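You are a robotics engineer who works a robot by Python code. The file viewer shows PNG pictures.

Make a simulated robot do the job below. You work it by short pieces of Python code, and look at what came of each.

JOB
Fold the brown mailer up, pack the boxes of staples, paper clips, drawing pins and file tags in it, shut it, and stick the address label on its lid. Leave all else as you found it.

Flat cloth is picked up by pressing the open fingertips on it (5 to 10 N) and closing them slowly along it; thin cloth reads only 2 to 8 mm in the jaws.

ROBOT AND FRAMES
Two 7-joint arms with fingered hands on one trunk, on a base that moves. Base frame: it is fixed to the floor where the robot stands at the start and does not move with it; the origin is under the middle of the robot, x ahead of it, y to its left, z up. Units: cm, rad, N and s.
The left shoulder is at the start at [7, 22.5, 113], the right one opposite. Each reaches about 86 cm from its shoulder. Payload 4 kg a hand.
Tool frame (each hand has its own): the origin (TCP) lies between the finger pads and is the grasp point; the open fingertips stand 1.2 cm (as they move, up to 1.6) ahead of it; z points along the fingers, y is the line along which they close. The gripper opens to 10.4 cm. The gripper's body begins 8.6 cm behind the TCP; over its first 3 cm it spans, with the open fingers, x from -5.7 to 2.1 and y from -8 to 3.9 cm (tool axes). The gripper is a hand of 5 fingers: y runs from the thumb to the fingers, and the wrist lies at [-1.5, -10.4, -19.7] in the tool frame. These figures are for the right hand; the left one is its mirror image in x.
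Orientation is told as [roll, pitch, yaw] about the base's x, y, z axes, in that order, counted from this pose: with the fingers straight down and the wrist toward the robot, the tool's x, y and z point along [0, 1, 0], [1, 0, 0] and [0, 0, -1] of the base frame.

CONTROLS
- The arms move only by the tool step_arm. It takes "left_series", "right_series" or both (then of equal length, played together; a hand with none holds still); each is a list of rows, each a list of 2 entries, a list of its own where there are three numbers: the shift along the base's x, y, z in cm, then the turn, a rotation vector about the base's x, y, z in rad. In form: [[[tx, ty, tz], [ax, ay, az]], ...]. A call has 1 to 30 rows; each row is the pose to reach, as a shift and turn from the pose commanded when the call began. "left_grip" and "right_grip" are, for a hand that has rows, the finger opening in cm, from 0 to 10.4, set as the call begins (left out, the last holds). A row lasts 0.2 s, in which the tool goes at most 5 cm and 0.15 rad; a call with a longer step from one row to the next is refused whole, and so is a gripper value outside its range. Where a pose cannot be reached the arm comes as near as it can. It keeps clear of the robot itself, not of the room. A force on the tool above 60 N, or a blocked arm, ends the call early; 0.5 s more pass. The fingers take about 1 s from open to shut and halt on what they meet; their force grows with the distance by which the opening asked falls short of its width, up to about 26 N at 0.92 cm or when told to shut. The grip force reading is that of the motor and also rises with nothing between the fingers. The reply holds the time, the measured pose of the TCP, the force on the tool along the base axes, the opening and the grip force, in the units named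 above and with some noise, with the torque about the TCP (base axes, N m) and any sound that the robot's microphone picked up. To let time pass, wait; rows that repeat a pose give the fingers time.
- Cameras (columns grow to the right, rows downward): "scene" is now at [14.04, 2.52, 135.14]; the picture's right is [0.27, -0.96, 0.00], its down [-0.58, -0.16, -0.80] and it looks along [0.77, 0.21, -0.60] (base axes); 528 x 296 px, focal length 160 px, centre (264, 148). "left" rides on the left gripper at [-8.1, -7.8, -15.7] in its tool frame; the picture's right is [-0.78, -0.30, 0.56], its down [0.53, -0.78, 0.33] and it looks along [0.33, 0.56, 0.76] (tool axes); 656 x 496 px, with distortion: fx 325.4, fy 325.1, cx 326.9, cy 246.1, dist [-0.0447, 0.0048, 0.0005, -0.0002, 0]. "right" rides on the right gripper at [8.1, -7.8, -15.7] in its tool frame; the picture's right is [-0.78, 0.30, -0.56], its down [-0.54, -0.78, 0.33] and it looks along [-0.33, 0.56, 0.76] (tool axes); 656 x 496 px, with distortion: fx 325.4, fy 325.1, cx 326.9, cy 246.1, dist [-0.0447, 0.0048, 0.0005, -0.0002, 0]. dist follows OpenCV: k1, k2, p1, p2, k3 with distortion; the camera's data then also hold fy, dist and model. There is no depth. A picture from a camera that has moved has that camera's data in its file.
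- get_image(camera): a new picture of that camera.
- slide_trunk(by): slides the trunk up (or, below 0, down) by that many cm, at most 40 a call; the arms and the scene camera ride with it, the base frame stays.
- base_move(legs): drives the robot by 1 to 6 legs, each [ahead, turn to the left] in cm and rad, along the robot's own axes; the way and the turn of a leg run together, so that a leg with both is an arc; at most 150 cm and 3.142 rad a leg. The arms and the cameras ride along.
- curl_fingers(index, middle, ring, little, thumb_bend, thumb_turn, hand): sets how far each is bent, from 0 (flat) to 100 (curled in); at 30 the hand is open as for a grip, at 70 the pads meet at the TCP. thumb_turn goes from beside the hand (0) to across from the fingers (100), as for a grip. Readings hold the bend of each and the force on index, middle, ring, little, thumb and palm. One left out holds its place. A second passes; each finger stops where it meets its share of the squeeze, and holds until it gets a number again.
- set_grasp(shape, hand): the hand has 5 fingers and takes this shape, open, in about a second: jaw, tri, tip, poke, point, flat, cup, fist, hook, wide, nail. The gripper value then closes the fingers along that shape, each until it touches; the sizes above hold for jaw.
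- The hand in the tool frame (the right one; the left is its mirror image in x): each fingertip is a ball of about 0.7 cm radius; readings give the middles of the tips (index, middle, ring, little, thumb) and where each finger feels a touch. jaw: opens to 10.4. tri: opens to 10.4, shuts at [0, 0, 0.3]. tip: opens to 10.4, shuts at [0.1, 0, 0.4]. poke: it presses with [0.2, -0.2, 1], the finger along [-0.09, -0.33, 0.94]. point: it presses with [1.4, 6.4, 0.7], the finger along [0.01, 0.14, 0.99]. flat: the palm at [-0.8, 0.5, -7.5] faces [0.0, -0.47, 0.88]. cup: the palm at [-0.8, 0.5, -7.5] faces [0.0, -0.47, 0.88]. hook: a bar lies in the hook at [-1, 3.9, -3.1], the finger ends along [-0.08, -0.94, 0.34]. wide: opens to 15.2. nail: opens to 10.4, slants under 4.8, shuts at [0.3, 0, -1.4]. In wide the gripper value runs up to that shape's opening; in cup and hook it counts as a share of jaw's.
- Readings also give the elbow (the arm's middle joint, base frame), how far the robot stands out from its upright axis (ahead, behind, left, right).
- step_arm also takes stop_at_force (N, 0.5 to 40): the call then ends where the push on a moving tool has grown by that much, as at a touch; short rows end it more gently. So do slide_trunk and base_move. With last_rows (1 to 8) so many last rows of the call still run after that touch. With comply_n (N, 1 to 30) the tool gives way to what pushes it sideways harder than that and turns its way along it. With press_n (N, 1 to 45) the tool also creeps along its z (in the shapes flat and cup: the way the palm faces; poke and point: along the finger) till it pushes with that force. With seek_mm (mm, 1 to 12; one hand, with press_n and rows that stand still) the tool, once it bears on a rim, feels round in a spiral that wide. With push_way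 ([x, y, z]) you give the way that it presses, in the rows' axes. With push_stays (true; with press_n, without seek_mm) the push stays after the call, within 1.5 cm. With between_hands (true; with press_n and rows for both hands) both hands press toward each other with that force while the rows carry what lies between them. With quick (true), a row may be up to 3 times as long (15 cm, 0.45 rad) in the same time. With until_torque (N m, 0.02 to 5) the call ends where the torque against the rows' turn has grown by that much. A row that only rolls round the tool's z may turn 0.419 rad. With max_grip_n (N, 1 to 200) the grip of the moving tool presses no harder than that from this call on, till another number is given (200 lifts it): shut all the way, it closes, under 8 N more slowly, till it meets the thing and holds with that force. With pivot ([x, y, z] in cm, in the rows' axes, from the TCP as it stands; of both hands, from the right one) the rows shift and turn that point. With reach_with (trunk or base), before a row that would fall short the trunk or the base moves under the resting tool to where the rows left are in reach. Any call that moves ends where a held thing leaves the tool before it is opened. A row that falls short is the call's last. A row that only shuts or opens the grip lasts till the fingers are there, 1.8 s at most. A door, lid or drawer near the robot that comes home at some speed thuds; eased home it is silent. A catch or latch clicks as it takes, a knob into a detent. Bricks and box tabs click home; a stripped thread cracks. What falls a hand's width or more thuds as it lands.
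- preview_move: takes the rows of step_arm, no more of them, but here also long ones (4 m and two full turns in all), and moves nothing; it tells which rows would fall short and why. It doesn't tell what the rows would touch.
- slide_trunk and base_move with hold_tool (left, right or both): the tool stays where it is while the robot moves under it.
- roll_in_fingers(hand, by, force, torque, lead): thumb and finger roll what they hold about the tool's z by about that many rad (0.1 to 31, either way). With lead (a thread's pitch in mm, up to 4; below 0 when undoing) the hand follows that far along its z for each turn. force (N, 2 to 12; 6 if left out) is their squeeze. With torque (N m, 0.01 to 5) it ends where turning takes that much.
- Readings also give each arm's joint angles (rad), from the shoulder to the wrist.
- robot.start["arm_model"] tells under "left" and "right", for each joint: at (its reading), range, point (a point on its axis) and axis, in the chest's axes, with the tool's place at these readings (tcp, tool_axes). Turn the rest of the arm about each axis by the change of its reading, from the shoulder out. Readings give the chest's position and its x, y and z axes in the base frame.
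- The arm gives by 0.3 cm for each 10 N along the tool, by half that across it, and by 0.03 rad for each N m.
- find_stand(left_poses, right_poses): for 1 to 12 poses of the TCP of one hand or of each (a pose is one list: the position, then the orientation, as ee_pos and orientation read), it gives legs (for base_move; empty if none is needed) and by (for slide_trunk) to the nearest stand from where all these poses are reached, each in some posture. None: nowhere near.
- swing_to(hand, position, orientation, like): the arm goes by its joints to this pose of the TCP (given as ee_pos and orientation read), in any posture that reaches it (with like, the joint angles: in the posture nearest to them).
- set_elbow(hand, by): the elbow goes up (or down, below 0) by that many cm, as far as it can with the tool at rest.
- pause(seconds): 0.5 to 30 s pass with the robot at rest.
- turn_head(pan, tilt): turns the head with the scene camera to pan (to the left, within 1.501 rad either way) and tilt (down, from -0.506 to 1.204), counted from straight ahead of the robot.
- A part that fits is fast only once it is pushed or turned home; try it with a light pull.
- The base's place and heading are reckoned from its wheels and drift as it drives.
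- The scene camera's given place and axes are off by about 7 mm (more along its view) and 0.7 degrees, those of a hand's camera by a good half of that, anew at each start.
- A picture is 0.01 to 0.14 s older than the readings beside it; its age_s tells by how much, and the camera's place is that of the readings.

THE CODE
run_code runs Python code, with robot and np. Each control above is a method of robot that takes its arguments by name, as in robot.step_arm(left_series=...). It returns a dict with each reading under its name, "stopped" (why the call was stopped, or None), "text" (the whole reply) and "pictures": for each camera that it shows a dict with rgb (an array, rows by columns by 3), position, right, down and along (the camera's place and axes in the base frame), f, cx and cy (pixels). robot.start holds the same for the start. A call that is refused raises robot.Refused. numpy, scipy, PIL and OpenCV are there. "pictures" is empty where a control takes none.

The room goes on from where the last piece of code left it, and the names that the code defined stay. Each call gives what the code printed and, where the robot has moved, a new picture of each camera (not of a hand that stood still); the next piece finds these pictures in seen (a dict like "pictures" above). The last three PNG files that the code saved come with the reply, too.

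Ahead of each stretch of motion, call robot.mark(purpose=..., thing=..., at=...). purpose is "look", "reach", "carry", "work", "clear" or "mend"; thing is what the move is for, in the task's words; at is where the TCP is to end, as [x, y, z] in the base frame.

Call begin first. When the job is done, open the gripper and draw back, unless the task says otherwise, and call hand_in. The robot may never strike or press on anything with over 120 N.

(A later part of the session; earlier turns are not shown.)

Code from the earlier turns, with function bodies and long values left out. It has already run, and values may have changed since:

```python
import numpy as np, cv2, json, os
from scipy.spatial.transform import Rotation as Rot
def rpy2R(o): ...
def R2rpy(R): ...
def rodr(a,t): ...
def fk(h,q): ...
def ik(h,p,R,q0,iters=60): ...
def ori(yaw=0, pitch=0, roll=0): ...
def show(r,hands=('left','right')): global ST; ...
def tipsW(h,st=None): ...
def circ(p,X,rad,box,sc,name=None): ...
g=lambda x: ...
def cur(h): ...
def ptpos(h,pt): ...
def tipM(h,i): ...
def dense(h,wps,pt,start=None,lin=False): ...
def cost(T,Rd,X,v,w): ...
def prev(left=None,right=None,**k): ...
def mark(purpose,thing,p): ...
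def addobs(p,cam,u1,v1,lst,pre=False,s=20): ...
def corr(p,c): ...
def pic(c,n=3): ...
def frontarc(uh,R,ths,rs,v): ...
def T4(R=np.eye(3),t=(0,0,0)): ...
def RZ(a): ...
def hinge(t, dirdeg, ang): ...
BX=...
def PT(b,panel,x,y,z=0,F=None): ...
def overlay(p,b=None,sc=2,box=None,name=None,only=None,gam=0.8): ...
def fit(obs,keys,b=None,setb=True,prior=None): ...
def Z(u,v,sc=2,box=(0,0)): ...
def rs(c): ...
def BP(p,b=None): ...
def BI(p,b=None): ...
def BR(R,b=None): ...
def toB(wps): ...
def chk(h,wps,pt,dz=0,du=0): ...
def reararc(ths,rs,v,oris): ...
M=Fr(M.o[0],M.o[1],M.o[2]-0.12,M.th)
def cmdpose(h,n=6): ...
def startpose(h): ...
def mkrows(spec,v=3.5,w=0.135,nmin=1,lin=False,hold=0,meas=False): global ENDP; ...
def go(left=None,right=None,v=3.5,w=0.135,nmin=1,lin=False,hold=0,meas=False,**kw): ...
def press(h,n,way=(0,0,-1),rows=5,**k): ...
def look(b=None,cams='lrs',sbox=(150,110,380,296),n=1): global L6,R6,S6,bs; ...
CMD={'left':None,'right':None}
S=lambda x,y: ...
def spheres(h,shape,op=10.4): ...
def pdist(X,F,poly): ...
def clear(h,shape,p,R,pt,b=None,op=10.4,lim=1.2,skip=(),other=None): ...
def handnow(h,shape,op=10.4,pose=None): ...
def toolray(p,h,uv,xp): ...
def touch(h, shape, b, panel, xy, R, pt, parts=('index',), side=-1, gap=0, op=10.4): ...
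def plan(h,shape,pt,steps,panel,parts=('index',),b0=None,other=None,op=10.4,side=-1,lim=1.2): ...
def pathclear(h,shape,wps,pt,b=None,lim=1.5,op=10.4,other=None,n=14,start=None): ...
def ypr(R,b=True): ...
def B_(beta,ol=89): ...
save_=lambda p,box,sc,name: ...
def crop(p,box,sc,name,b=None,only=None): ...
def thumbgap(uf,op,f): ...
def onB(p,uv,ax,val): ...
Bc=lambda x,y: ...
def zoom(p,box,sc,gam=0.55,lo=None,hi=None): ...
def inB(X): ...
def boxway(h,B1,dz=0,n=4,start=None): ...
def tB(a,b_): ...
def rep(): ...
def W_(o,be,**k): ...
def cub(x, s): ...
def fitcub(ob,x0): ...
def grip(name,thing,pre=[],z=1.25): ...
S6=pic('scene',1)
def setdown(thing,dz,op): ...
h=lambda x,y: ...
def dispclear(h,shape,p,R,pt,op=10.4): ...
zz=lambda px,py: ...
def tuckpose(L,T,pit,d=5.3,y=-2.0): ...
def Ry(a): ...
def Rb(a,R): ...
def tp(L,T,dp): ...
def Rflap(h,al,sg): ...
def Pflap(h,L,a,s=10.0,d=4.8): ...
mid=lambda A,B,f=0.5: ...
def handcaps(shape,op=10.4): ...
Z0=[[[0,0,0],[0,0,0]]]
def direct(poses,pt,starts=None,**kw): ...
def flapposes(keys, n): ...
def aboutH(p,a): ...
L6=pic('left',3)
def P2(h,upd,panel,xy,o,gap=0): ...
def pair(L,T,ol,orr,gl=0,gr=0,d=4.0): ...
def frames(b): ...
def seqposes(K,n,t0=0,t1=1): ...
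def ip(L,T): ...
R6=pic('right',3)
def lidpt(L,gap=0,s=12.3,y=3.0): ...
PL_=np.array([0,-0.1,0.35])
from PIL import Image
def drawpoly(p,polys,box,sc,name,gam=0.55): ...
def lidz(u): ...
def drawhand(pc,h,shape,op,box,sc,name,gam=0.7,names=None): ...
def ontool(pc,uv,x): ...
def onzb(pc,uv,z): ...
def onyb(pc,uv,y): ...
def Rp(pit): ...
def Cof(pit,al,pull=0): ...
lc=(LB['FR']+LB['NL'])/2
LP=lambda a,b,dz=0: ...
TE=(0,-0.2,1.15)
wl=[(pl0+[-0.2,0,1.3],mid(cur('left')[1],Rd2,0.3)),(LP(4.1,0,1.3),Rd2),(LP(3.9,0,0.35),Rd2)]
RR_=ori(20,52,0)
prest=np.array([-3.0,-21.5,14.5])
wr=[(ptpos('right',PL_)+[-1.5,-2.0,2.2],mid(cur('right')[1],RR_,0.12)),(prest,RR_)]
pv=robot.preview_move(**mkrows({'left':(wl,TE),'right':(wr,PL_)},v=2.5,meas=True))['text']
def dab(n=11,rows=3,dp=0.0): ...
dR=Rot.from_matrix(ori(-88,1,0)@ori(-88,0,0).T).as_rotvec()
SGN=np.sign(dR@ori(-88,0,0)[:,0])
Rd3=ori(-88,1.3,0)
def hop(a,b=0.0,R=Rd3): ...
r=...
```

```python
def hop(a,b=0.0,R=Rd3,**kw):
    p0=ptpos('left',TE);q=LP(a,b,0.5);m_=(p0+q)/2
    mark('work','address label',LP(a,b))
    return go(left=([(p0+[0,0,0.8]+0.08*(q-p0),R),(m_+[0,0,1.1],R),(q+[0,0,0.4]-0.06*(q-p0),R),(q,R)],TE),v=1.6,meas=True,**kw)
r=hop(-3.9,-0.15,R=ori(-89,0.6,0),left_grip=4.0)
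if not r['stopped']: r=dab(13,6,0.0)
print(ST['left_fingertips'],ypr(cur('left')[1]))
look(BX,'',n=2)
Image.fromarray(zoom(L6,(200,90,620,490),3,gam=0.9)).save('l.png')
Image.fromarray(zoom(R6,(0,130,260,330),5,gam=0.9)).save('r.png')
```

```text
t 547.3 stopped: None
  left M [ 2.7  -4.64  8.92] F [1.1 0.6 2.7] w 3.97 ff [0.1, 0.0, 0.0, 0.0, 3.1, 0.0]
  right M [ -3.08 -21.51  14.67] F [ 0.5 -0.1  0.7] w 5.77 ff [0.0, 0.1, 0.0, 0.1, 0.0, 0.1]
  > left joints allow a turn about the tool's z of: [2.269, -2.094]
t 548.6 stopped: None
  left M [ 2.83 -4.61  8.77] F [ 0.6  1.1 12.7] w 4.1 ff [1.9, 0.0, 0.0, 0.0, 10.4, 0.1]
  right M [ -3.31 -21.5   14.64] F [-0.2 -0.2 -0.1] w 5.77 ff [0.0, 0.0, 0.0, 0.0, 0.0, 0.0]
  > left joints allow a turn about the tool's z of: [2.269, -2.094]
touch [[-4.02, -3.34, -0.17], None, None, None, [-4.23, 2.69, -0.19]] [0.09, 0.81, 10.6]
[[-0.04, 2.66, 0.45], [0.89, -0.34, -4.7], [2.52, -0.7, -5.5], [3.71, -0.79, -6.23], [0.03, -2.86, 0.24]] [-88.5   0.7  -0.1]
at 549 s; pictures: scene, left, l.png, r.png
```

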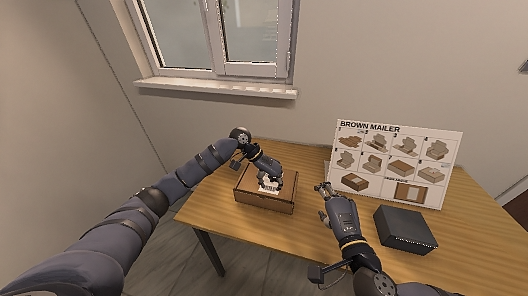

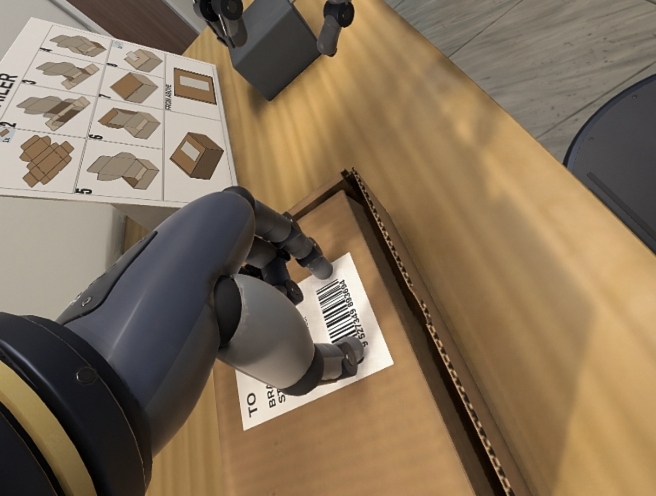

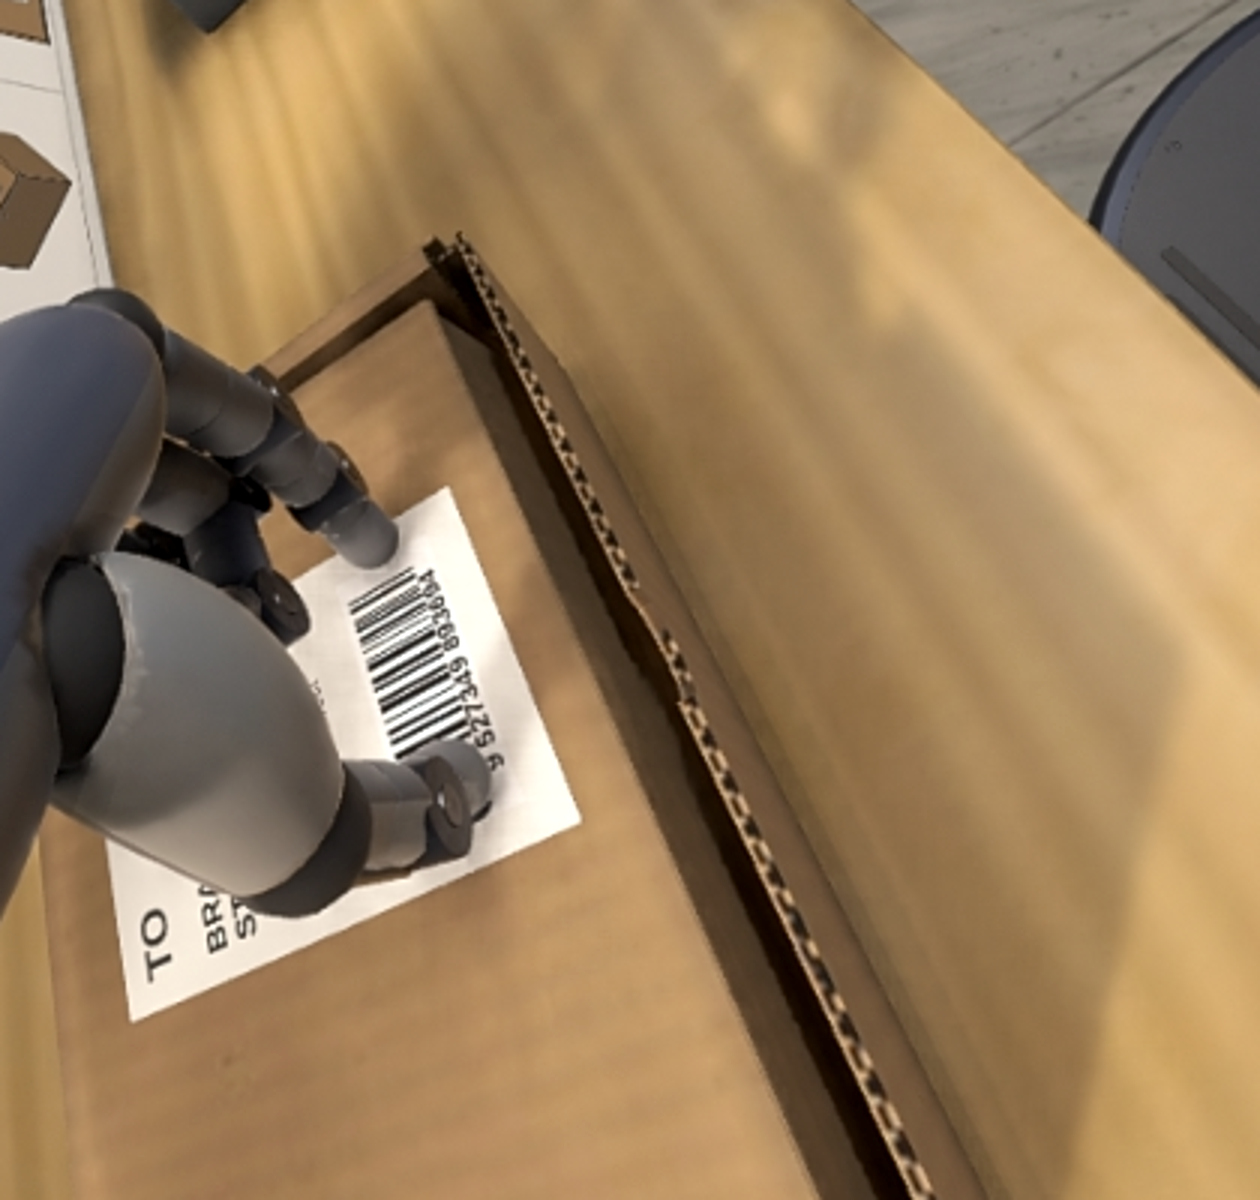

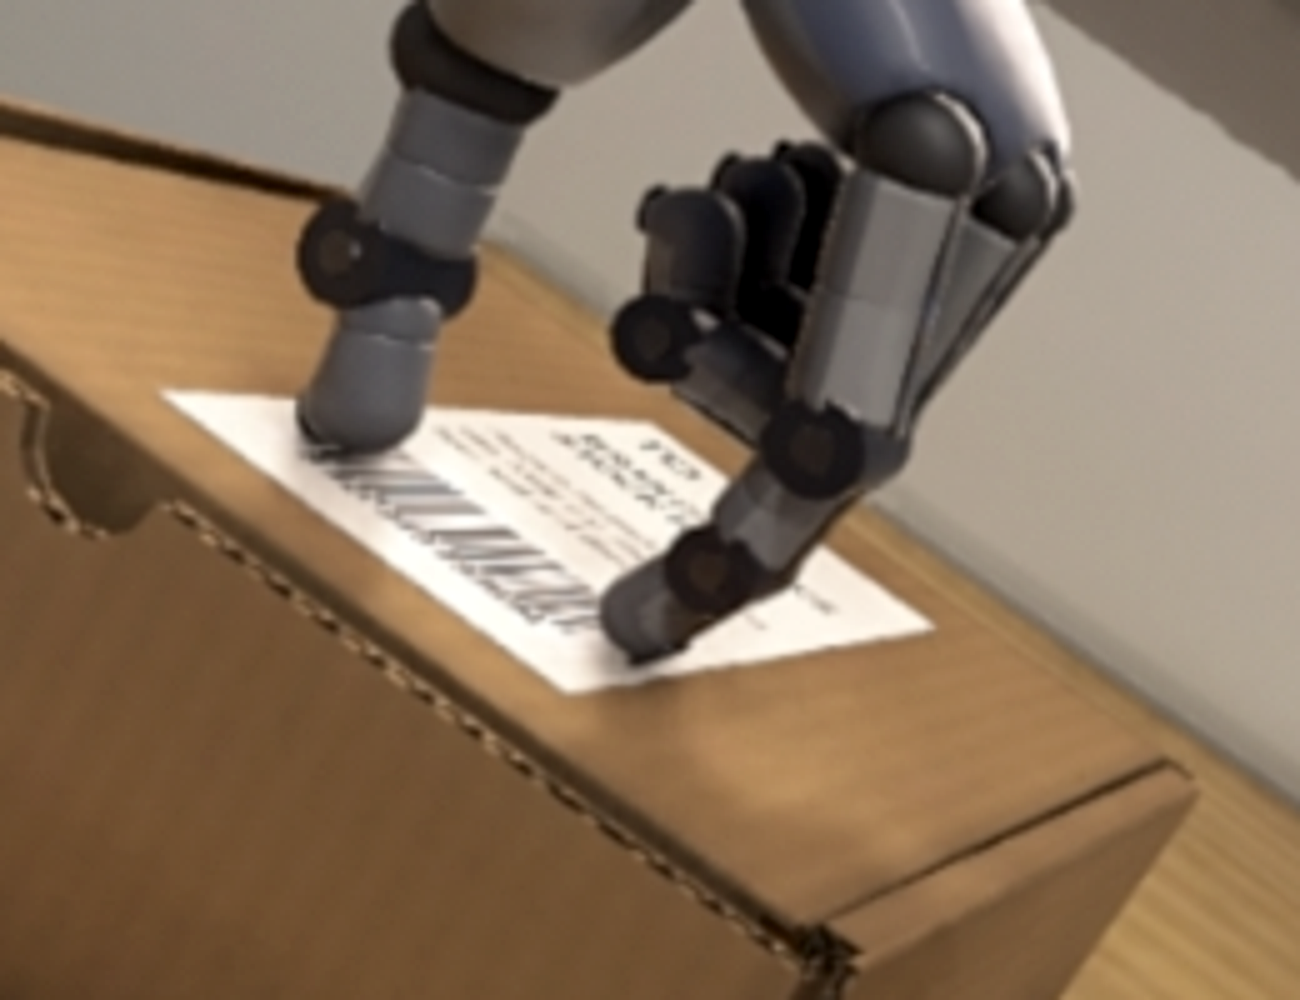

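```python
def stroke(du,dv=0,n=12,dp=0.0,pre=2,step=0.7,post=1,**kw):
    CMD['left']=None
    R=cur('left')[1];ax=(M.R@(R[:,0]*np.radians(dp))*SGN).round(4).tolist()
    k=int(np.ceil(abs(du)/step));d=M.R@np.array([du,dv,du*0.0266])
    rows=[[[0,0,0],ax]]*pre+[[(d*(i+1)/k).round(3).tolist(),ax] for i in range(k)];rows+=[rows[-1]]*post
    r=show(robot.step_arm(left_series=rows,press_n=n,push_way=(M.R@np.array([0,0,-1.])).tolist(),**kw))
    p,R=cur('left');print('touch',[None if t is None else (p+R@np.array(t)-lc).round(2).tolist() for t in (r.get('left_touch') or [])],r.get('left_mean force'))
    return r
mark('work','address label',LP(0.3,0))
r=stroke(4.3,0.25,n=12,dp=-0.9,pre=3,post=0)
look(BX,'',n=2)
overlay(R6,BX,name='r.png',only=('lid','f','sl','sr'),box=(0,130,260,430),sc=4)
Image.fromarray(zoom(L6,(200,90,620,490),3,gam=0.9)).save('l.png')
```

```text
t 551.0 stopped: None
  left M [ 6.78 -4.54  8.84] F [-4.4 -0.2 11.9] w 4.08 ff [7.7, 0.0, 0.1, 0.1, 4.9, 0.0]
  right M [ -3.36 -21.54  14.68] F [ 0.3 -0.4  0.8] w 5.77 ff [0.0, 0.0, 0.0, 0.1, 0.0, 0.0]
  > left joints allow a turn about the tool's z of: [2.094, -2.269]
touch [[-0.19, -3.45, -0.16], None, None, None, [-0.21, 2.8, -0.16]] None
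at 551 s; pictures: scene, left, r.png, l.png
```

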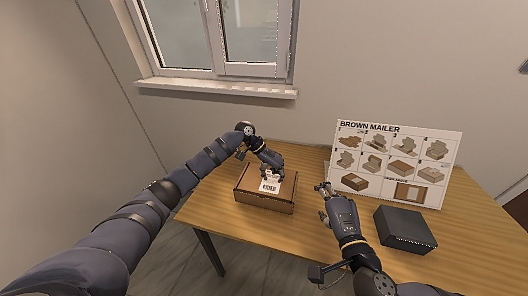

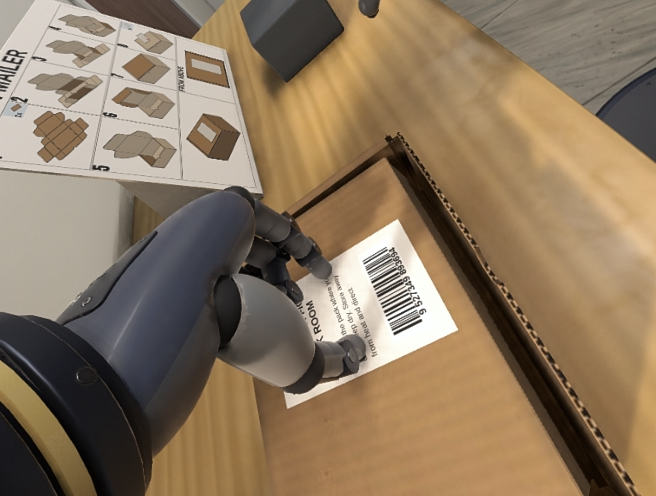

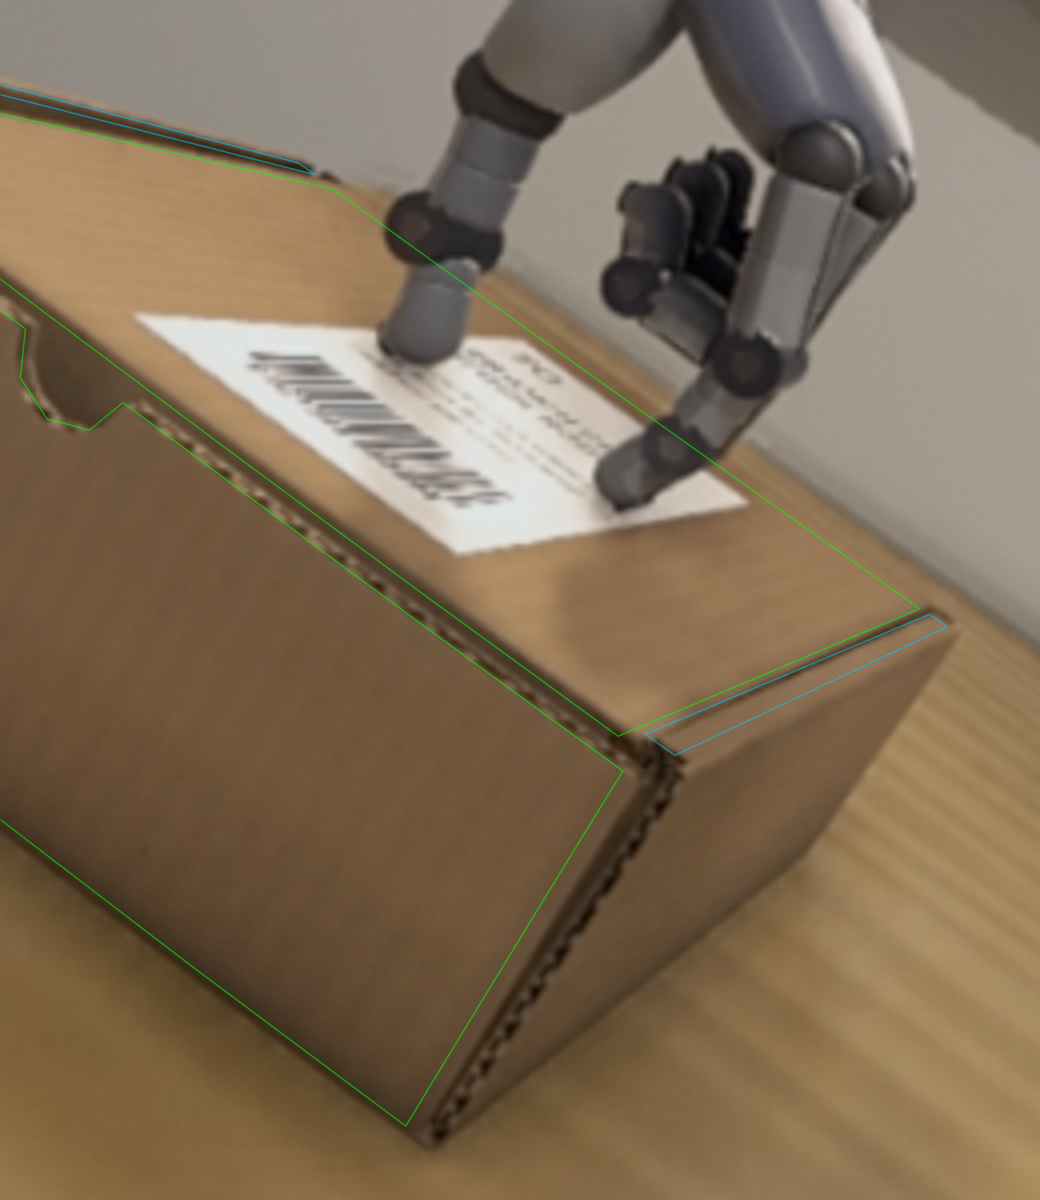

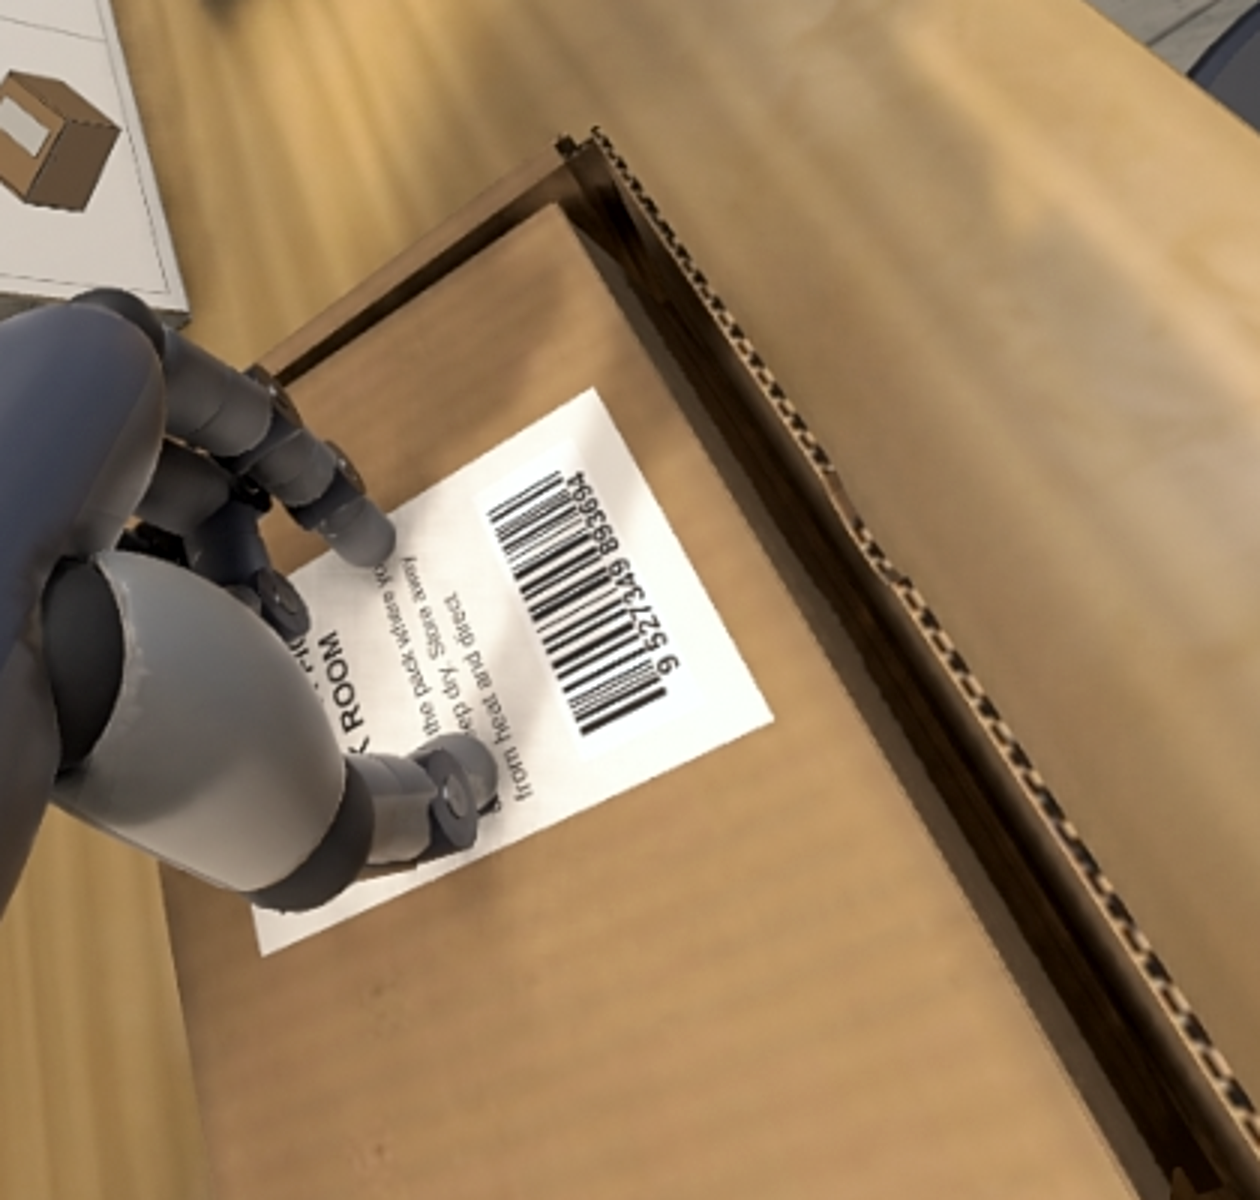

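```python
mark('work','address label',LP(4.8,0))
r=stroke(5.1,0.35,n=12,pre=0,post=1)
if not r['stopped']:
    mark('work','address label',LP(-4.6,0))
    r=stroke(-9.4,0.0,n=11,pre=2,post=1,dp=0.8,left_grip=0.9)
print(ST['left_fingertips'])
look(BX,'',n=2)
overlay(R6,BX,name='r.png',only=('lid','f','sl','sr'),box=(0,130,260,430),sc=4)
Image.fromarray(zoom(L6,(200,90,620,490),3,gam=0.9)).save('l.png')
```

```text
t 553.3 stopped: None
  left M [12.02 -4.24  9.14] F [-4.  -0.8 10.6] w 3.89 ff [7.4, 0.1, 0.1, 0.0, 3.7, 0.0]
  right M [ -3.36 -21.51  14.69] F [0.2 0.2 0.3] w 5.77 ff [0.1, 0.0, 0.0, 0.0, 0.0, 0.1]
  > left joints allow a turn about the tool's z of: [0.698, -3.665]
touch [[5.07, -3.07, 0.23], None, None, None, [4.91, 3.03, 0.21]] None
t 557.2 stopped: None
  left M [ 2.83 -4.03  8.69] F [ 3.  -1.8  9.5] w 0.9 ff [5.8, 0.0, 0.1, 0.0, 3.7, 0.0]
  right M [ -3.27 -21.52  14.63] F [ 0.7 -0.5  0.5] w 5.77 ff [0.0, 0.0, 0.0, 0.0, 0.0, 0.2]
  > left joints allow a turn about the tool's z of: [2.269, -2.094]
touch [[-4.22, -0.92, -0.13], None, None, None, [-4.08, 1.27, -0.19]] None
[[-0.11, 0.67, 0.28], [0.92, -0.38, -5.2], [2.47, -0.56, -6.05], [3.64, -0.65, -6.67], [0.11, -0.93, 0.2]]
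at 557 s; pictures: scene, left, r.png, l.png
```

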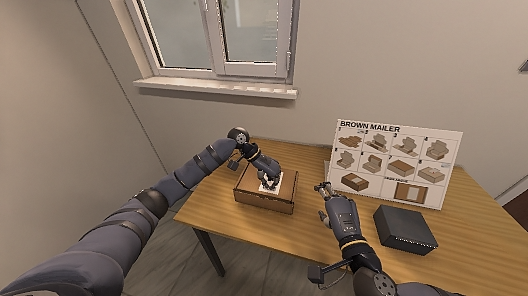

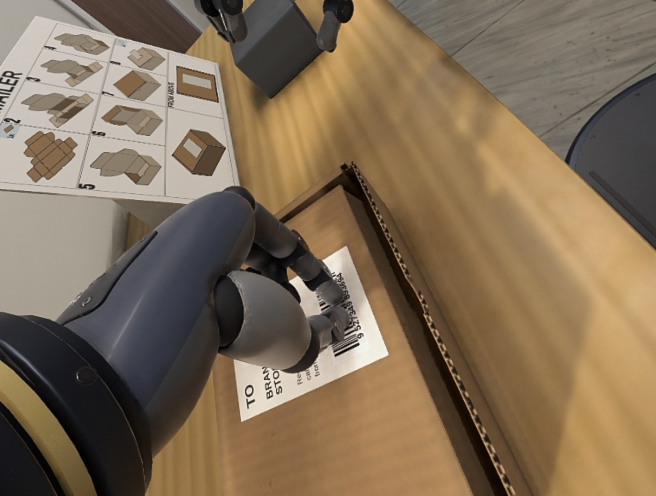

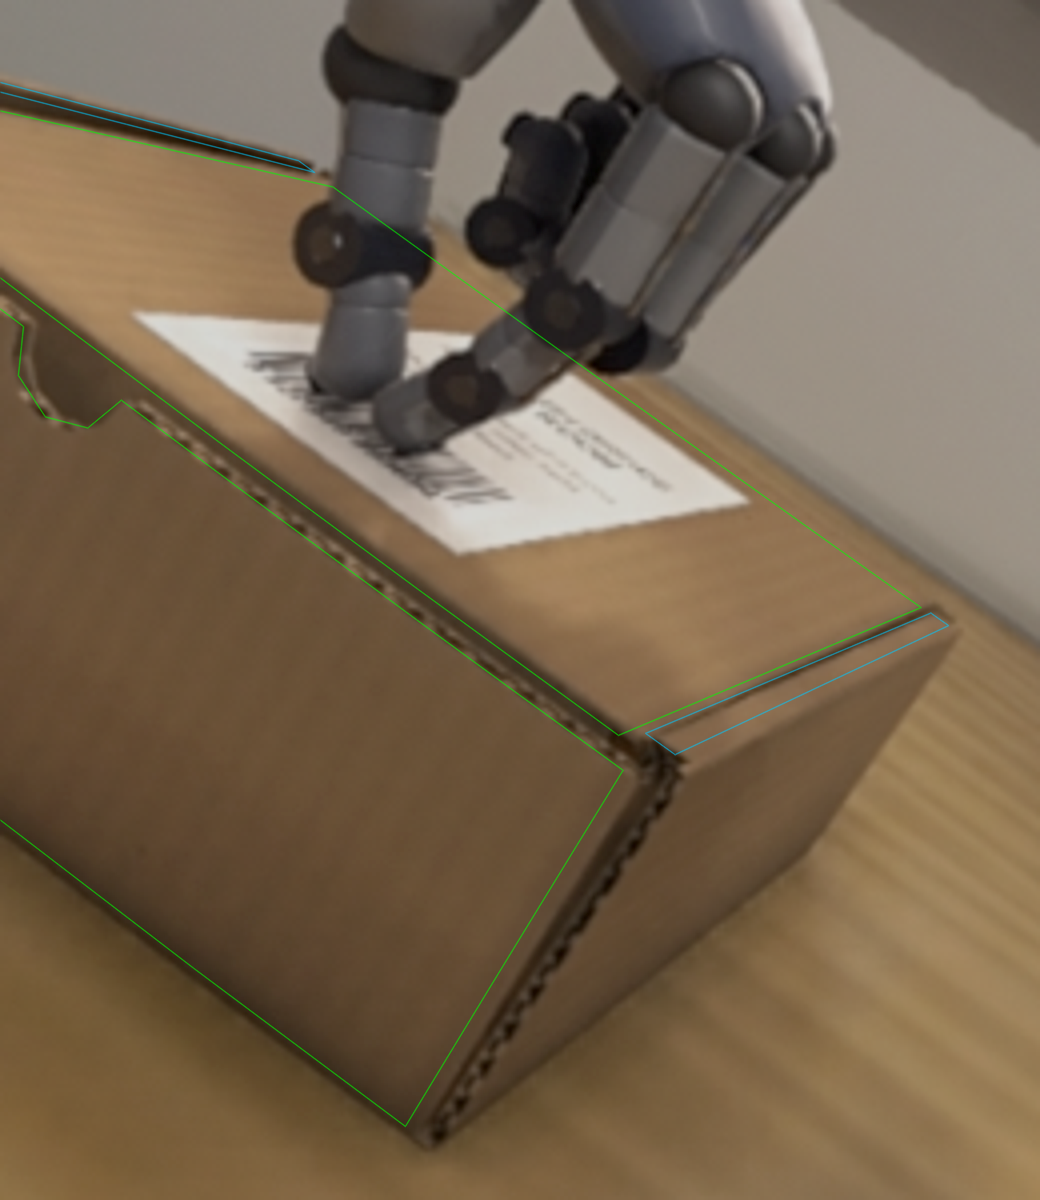

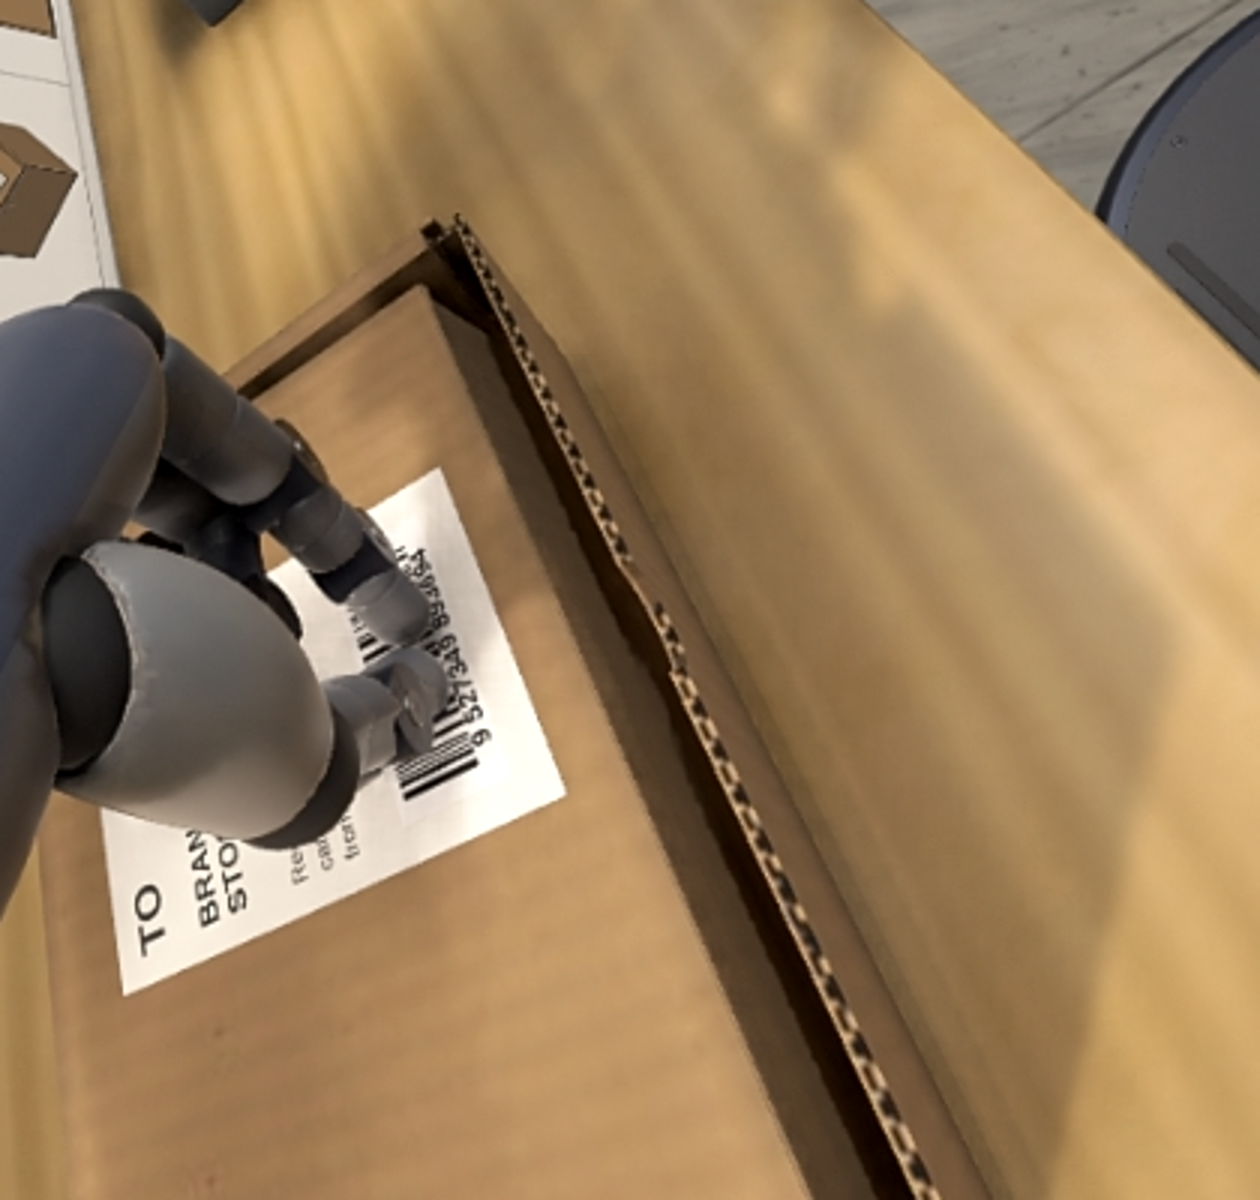

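```python
p0=ptpos('left',TE);Rl_=ori(-70,14,0);pl=np.array([1.0,13.5,17.5])
wl=[(p0+[0,0.3,3.0],mid(cur('left')[1],Rl_,0.05)),(pl,Rl_)]
pv=robot.preview_move(**mkrows({'left':(wl,TE)},v=2.5,meas=True))['text'];print(pv)
assert 'every row is in reach' in pv
mark('clear','mailer',pl)
r=go(left=(wl,TE),v=2.5,meas=True,left_grip=6)
look(BX,'',n=3)
Image.fromarray(L6['rgb']).resize((1312,992),Image.LANCZOS).save('l.png')
overlay(R6,BX,name='r.png',only=('lid','f','sl','sr'),box=(0,130,260,430),sc=4)
Image.fromarray(zoom(S6,(220,140,330,230),11,gam=0.9)).save('s.png')
```

```text
every row is in reach
left fingertips at the last pose, as now bent (base frame): [[49.8, 47.3, 94.0], [49.1, 49.7, 99.0], [50.1, 51.1, 99.8], [50.8, 52.0, 100.3], [49.0, 48.6, 93.7]]
t 559.9 stopped: None
  left M [ 1.06 13.65 18.01] F [-0.2 -0.2 -0.5] w 6.04 ff [0.0, 0.1, 0.1, 0.0, 0.0, 0.1]
  right M [ -3.19 -21.48  14.69] F [ 1.1 -0.5 -0.7] w 5.77 ff [0.0, 0.1, 0.0, 0.1, 0.1, 0.1]
  > left joints allow a turn about the tool's z of: [2.269, -3.491]
at 560 s; pictures: scene, left, l.png, r.png, s.png
```

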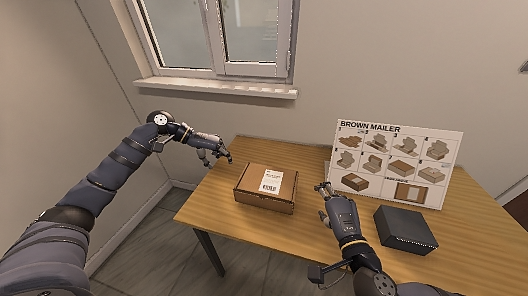

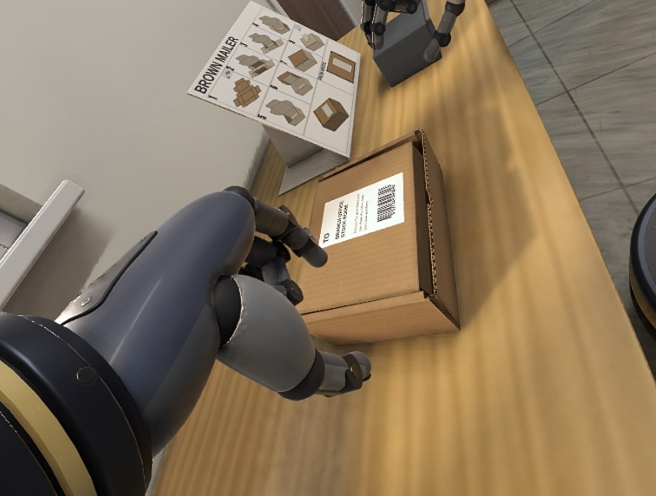

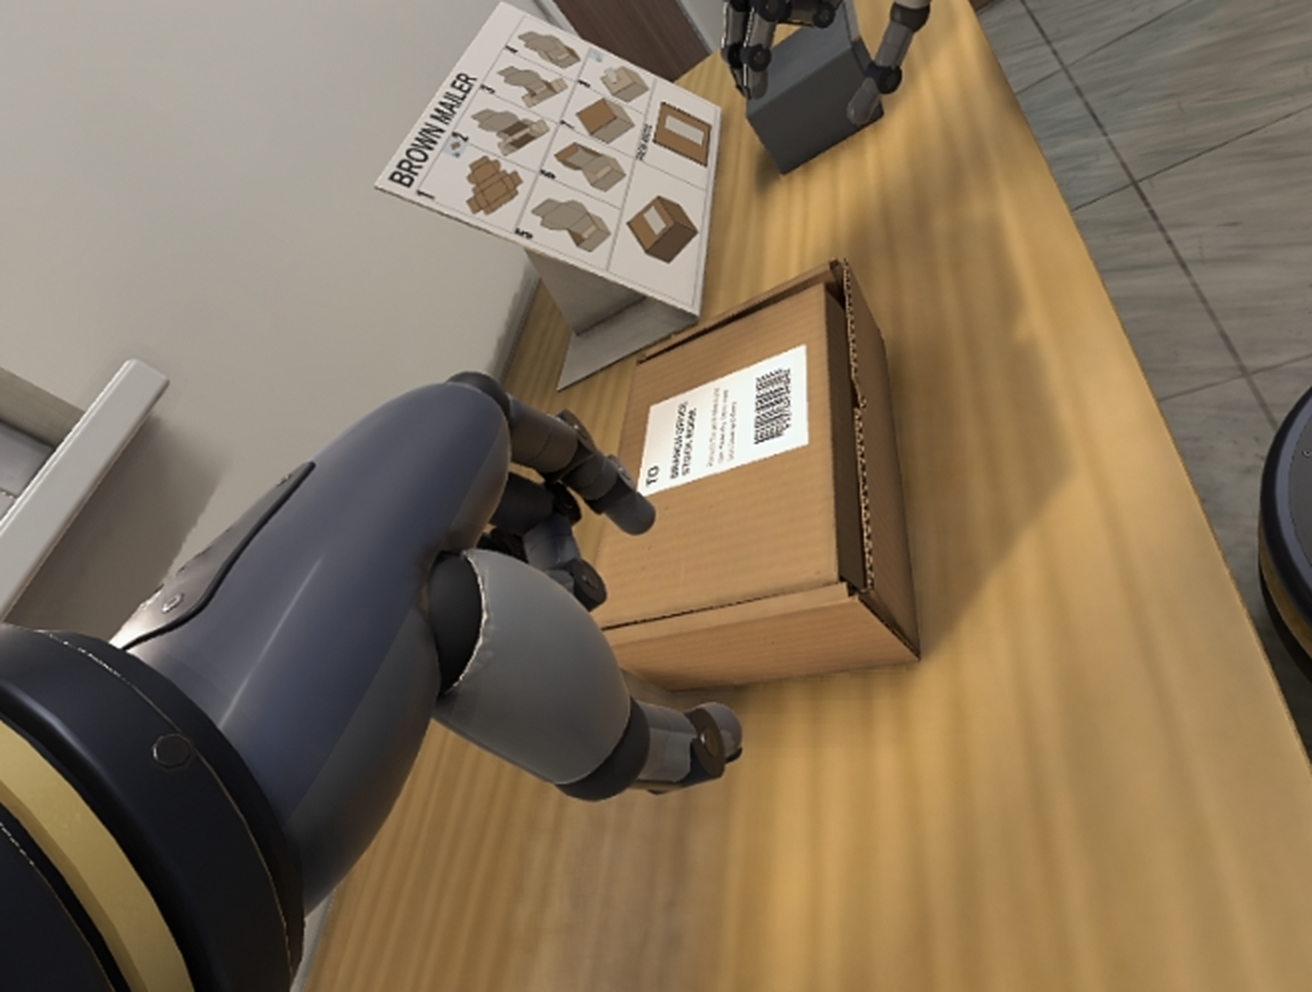

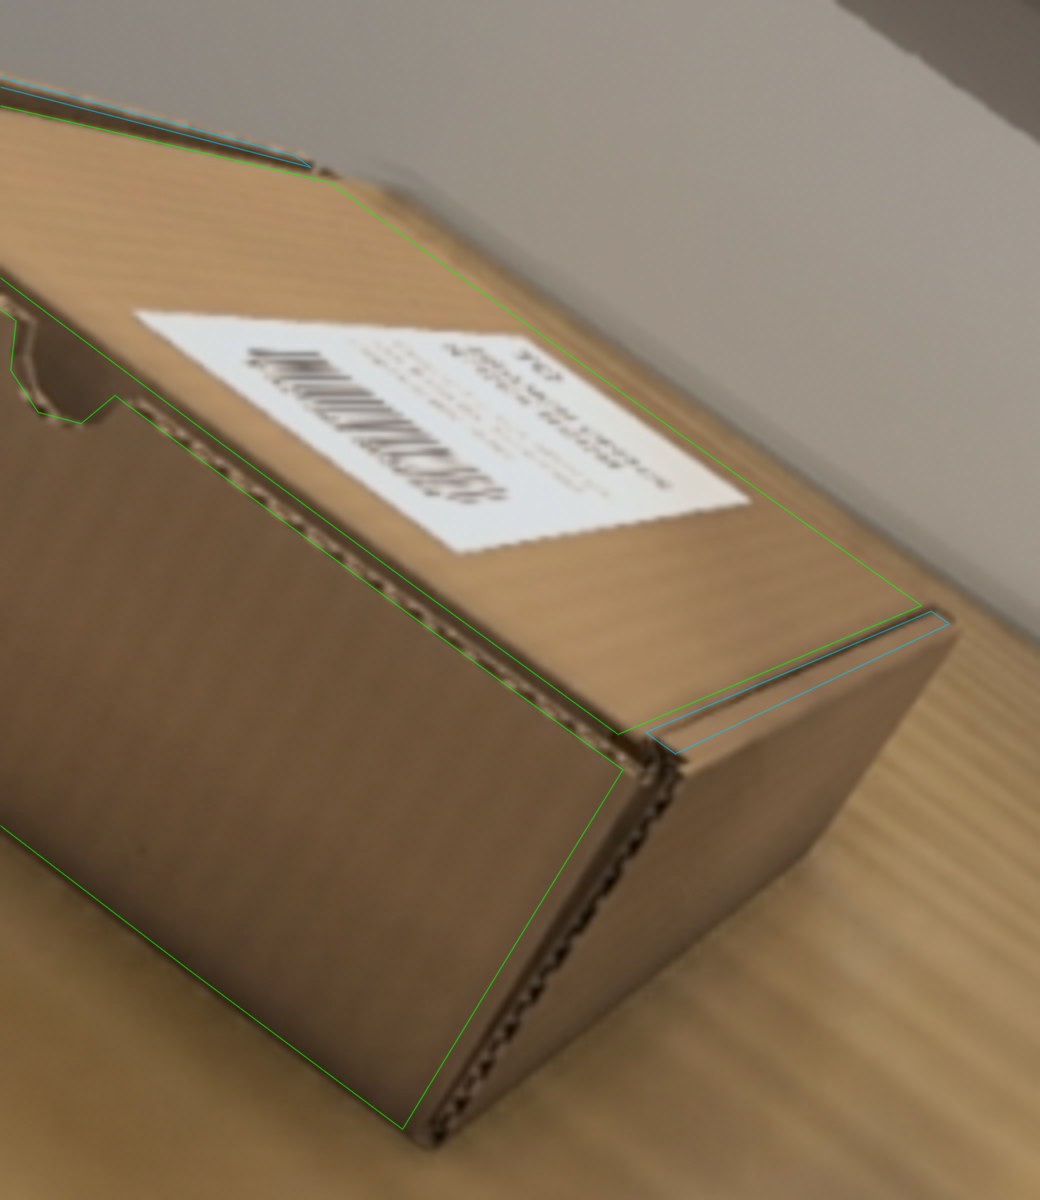

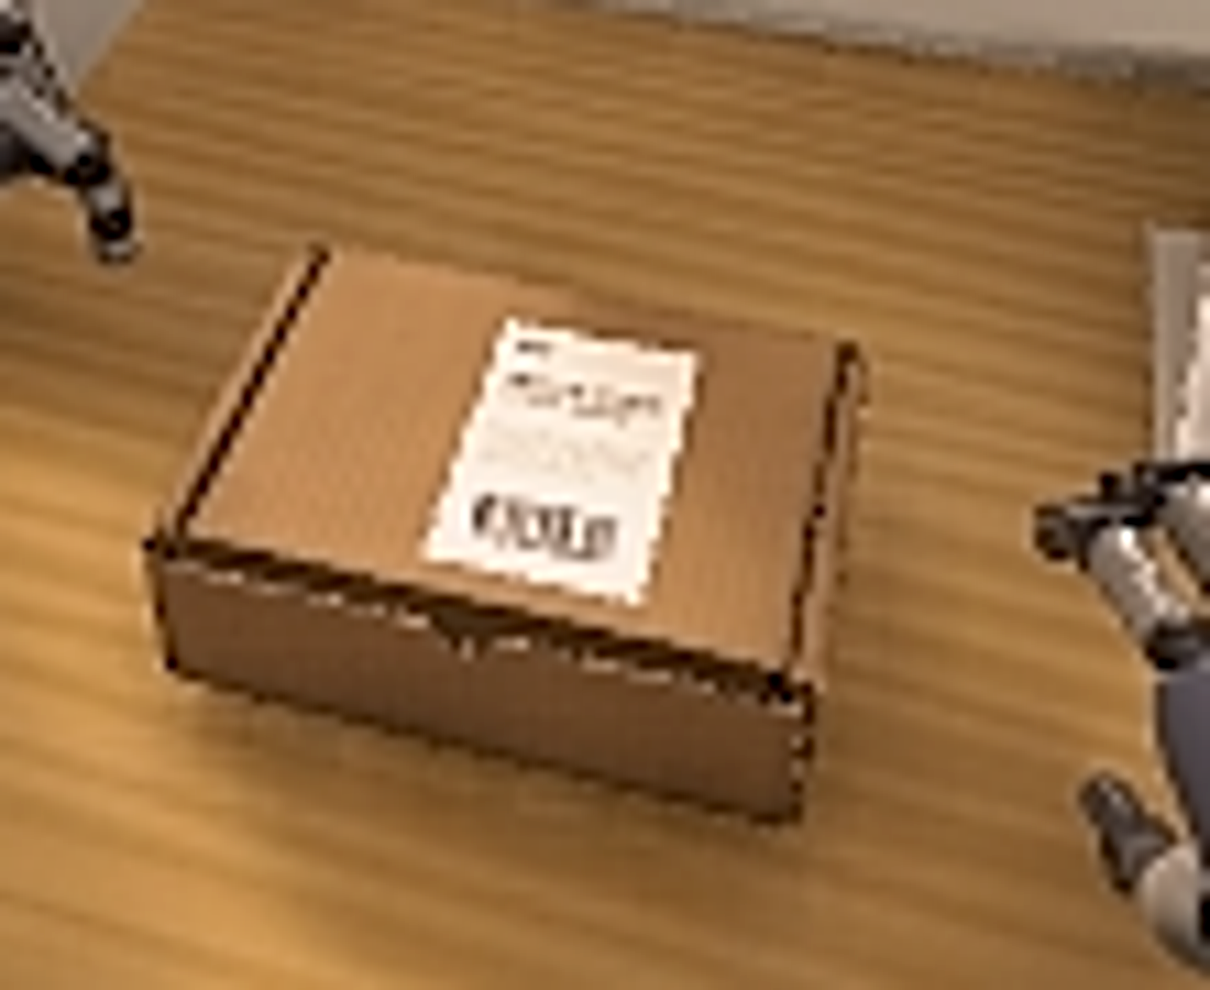

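```python
A_=(L6,R6)
r=show(robot.pause(seconds=8))
look(BX,'',n=3)
a=zoom(A_[0],(290,115,480,355),4,gam=0.9);b=zoom(L6,(290,115,480,355),4,gam=0.9)
Image.fromarray(np.hstack([a,b])).save('l.png')
a=zoom(A_[1],(0,130,260,430),3,gam=0.9);b=zoom(R6,(0,130,260,430),3,gam=0.9)
Image.fromarray(np.hstack([a,b])).save('r.png')
s0=robot.start['pictures']['scene']
Image.fromarray(np.vstack([zoom(s0,(150,90,528,296),3,gam=0.9),zoom(S6,(150,90,528,296),3,gam=0.9)])).save('s.png')
```

```text
t 567.9 stopped: None
  left M [ 1.07 13.64 18.  ] F [-0.6 -0.1  0. ] w 6.04 ff [0.1, 0.0, 0.1, 0.0, 0.0, 0.0]
  right M [ -3.17 -21.48  14.68] F [ 0.8  0.  -0.8] w 5.77 ff [0.0, 0.1, 0.1, 0.1, 0.1, 0.1]
at 568 s; pictures: scene, l.png, r.png, s.png
```

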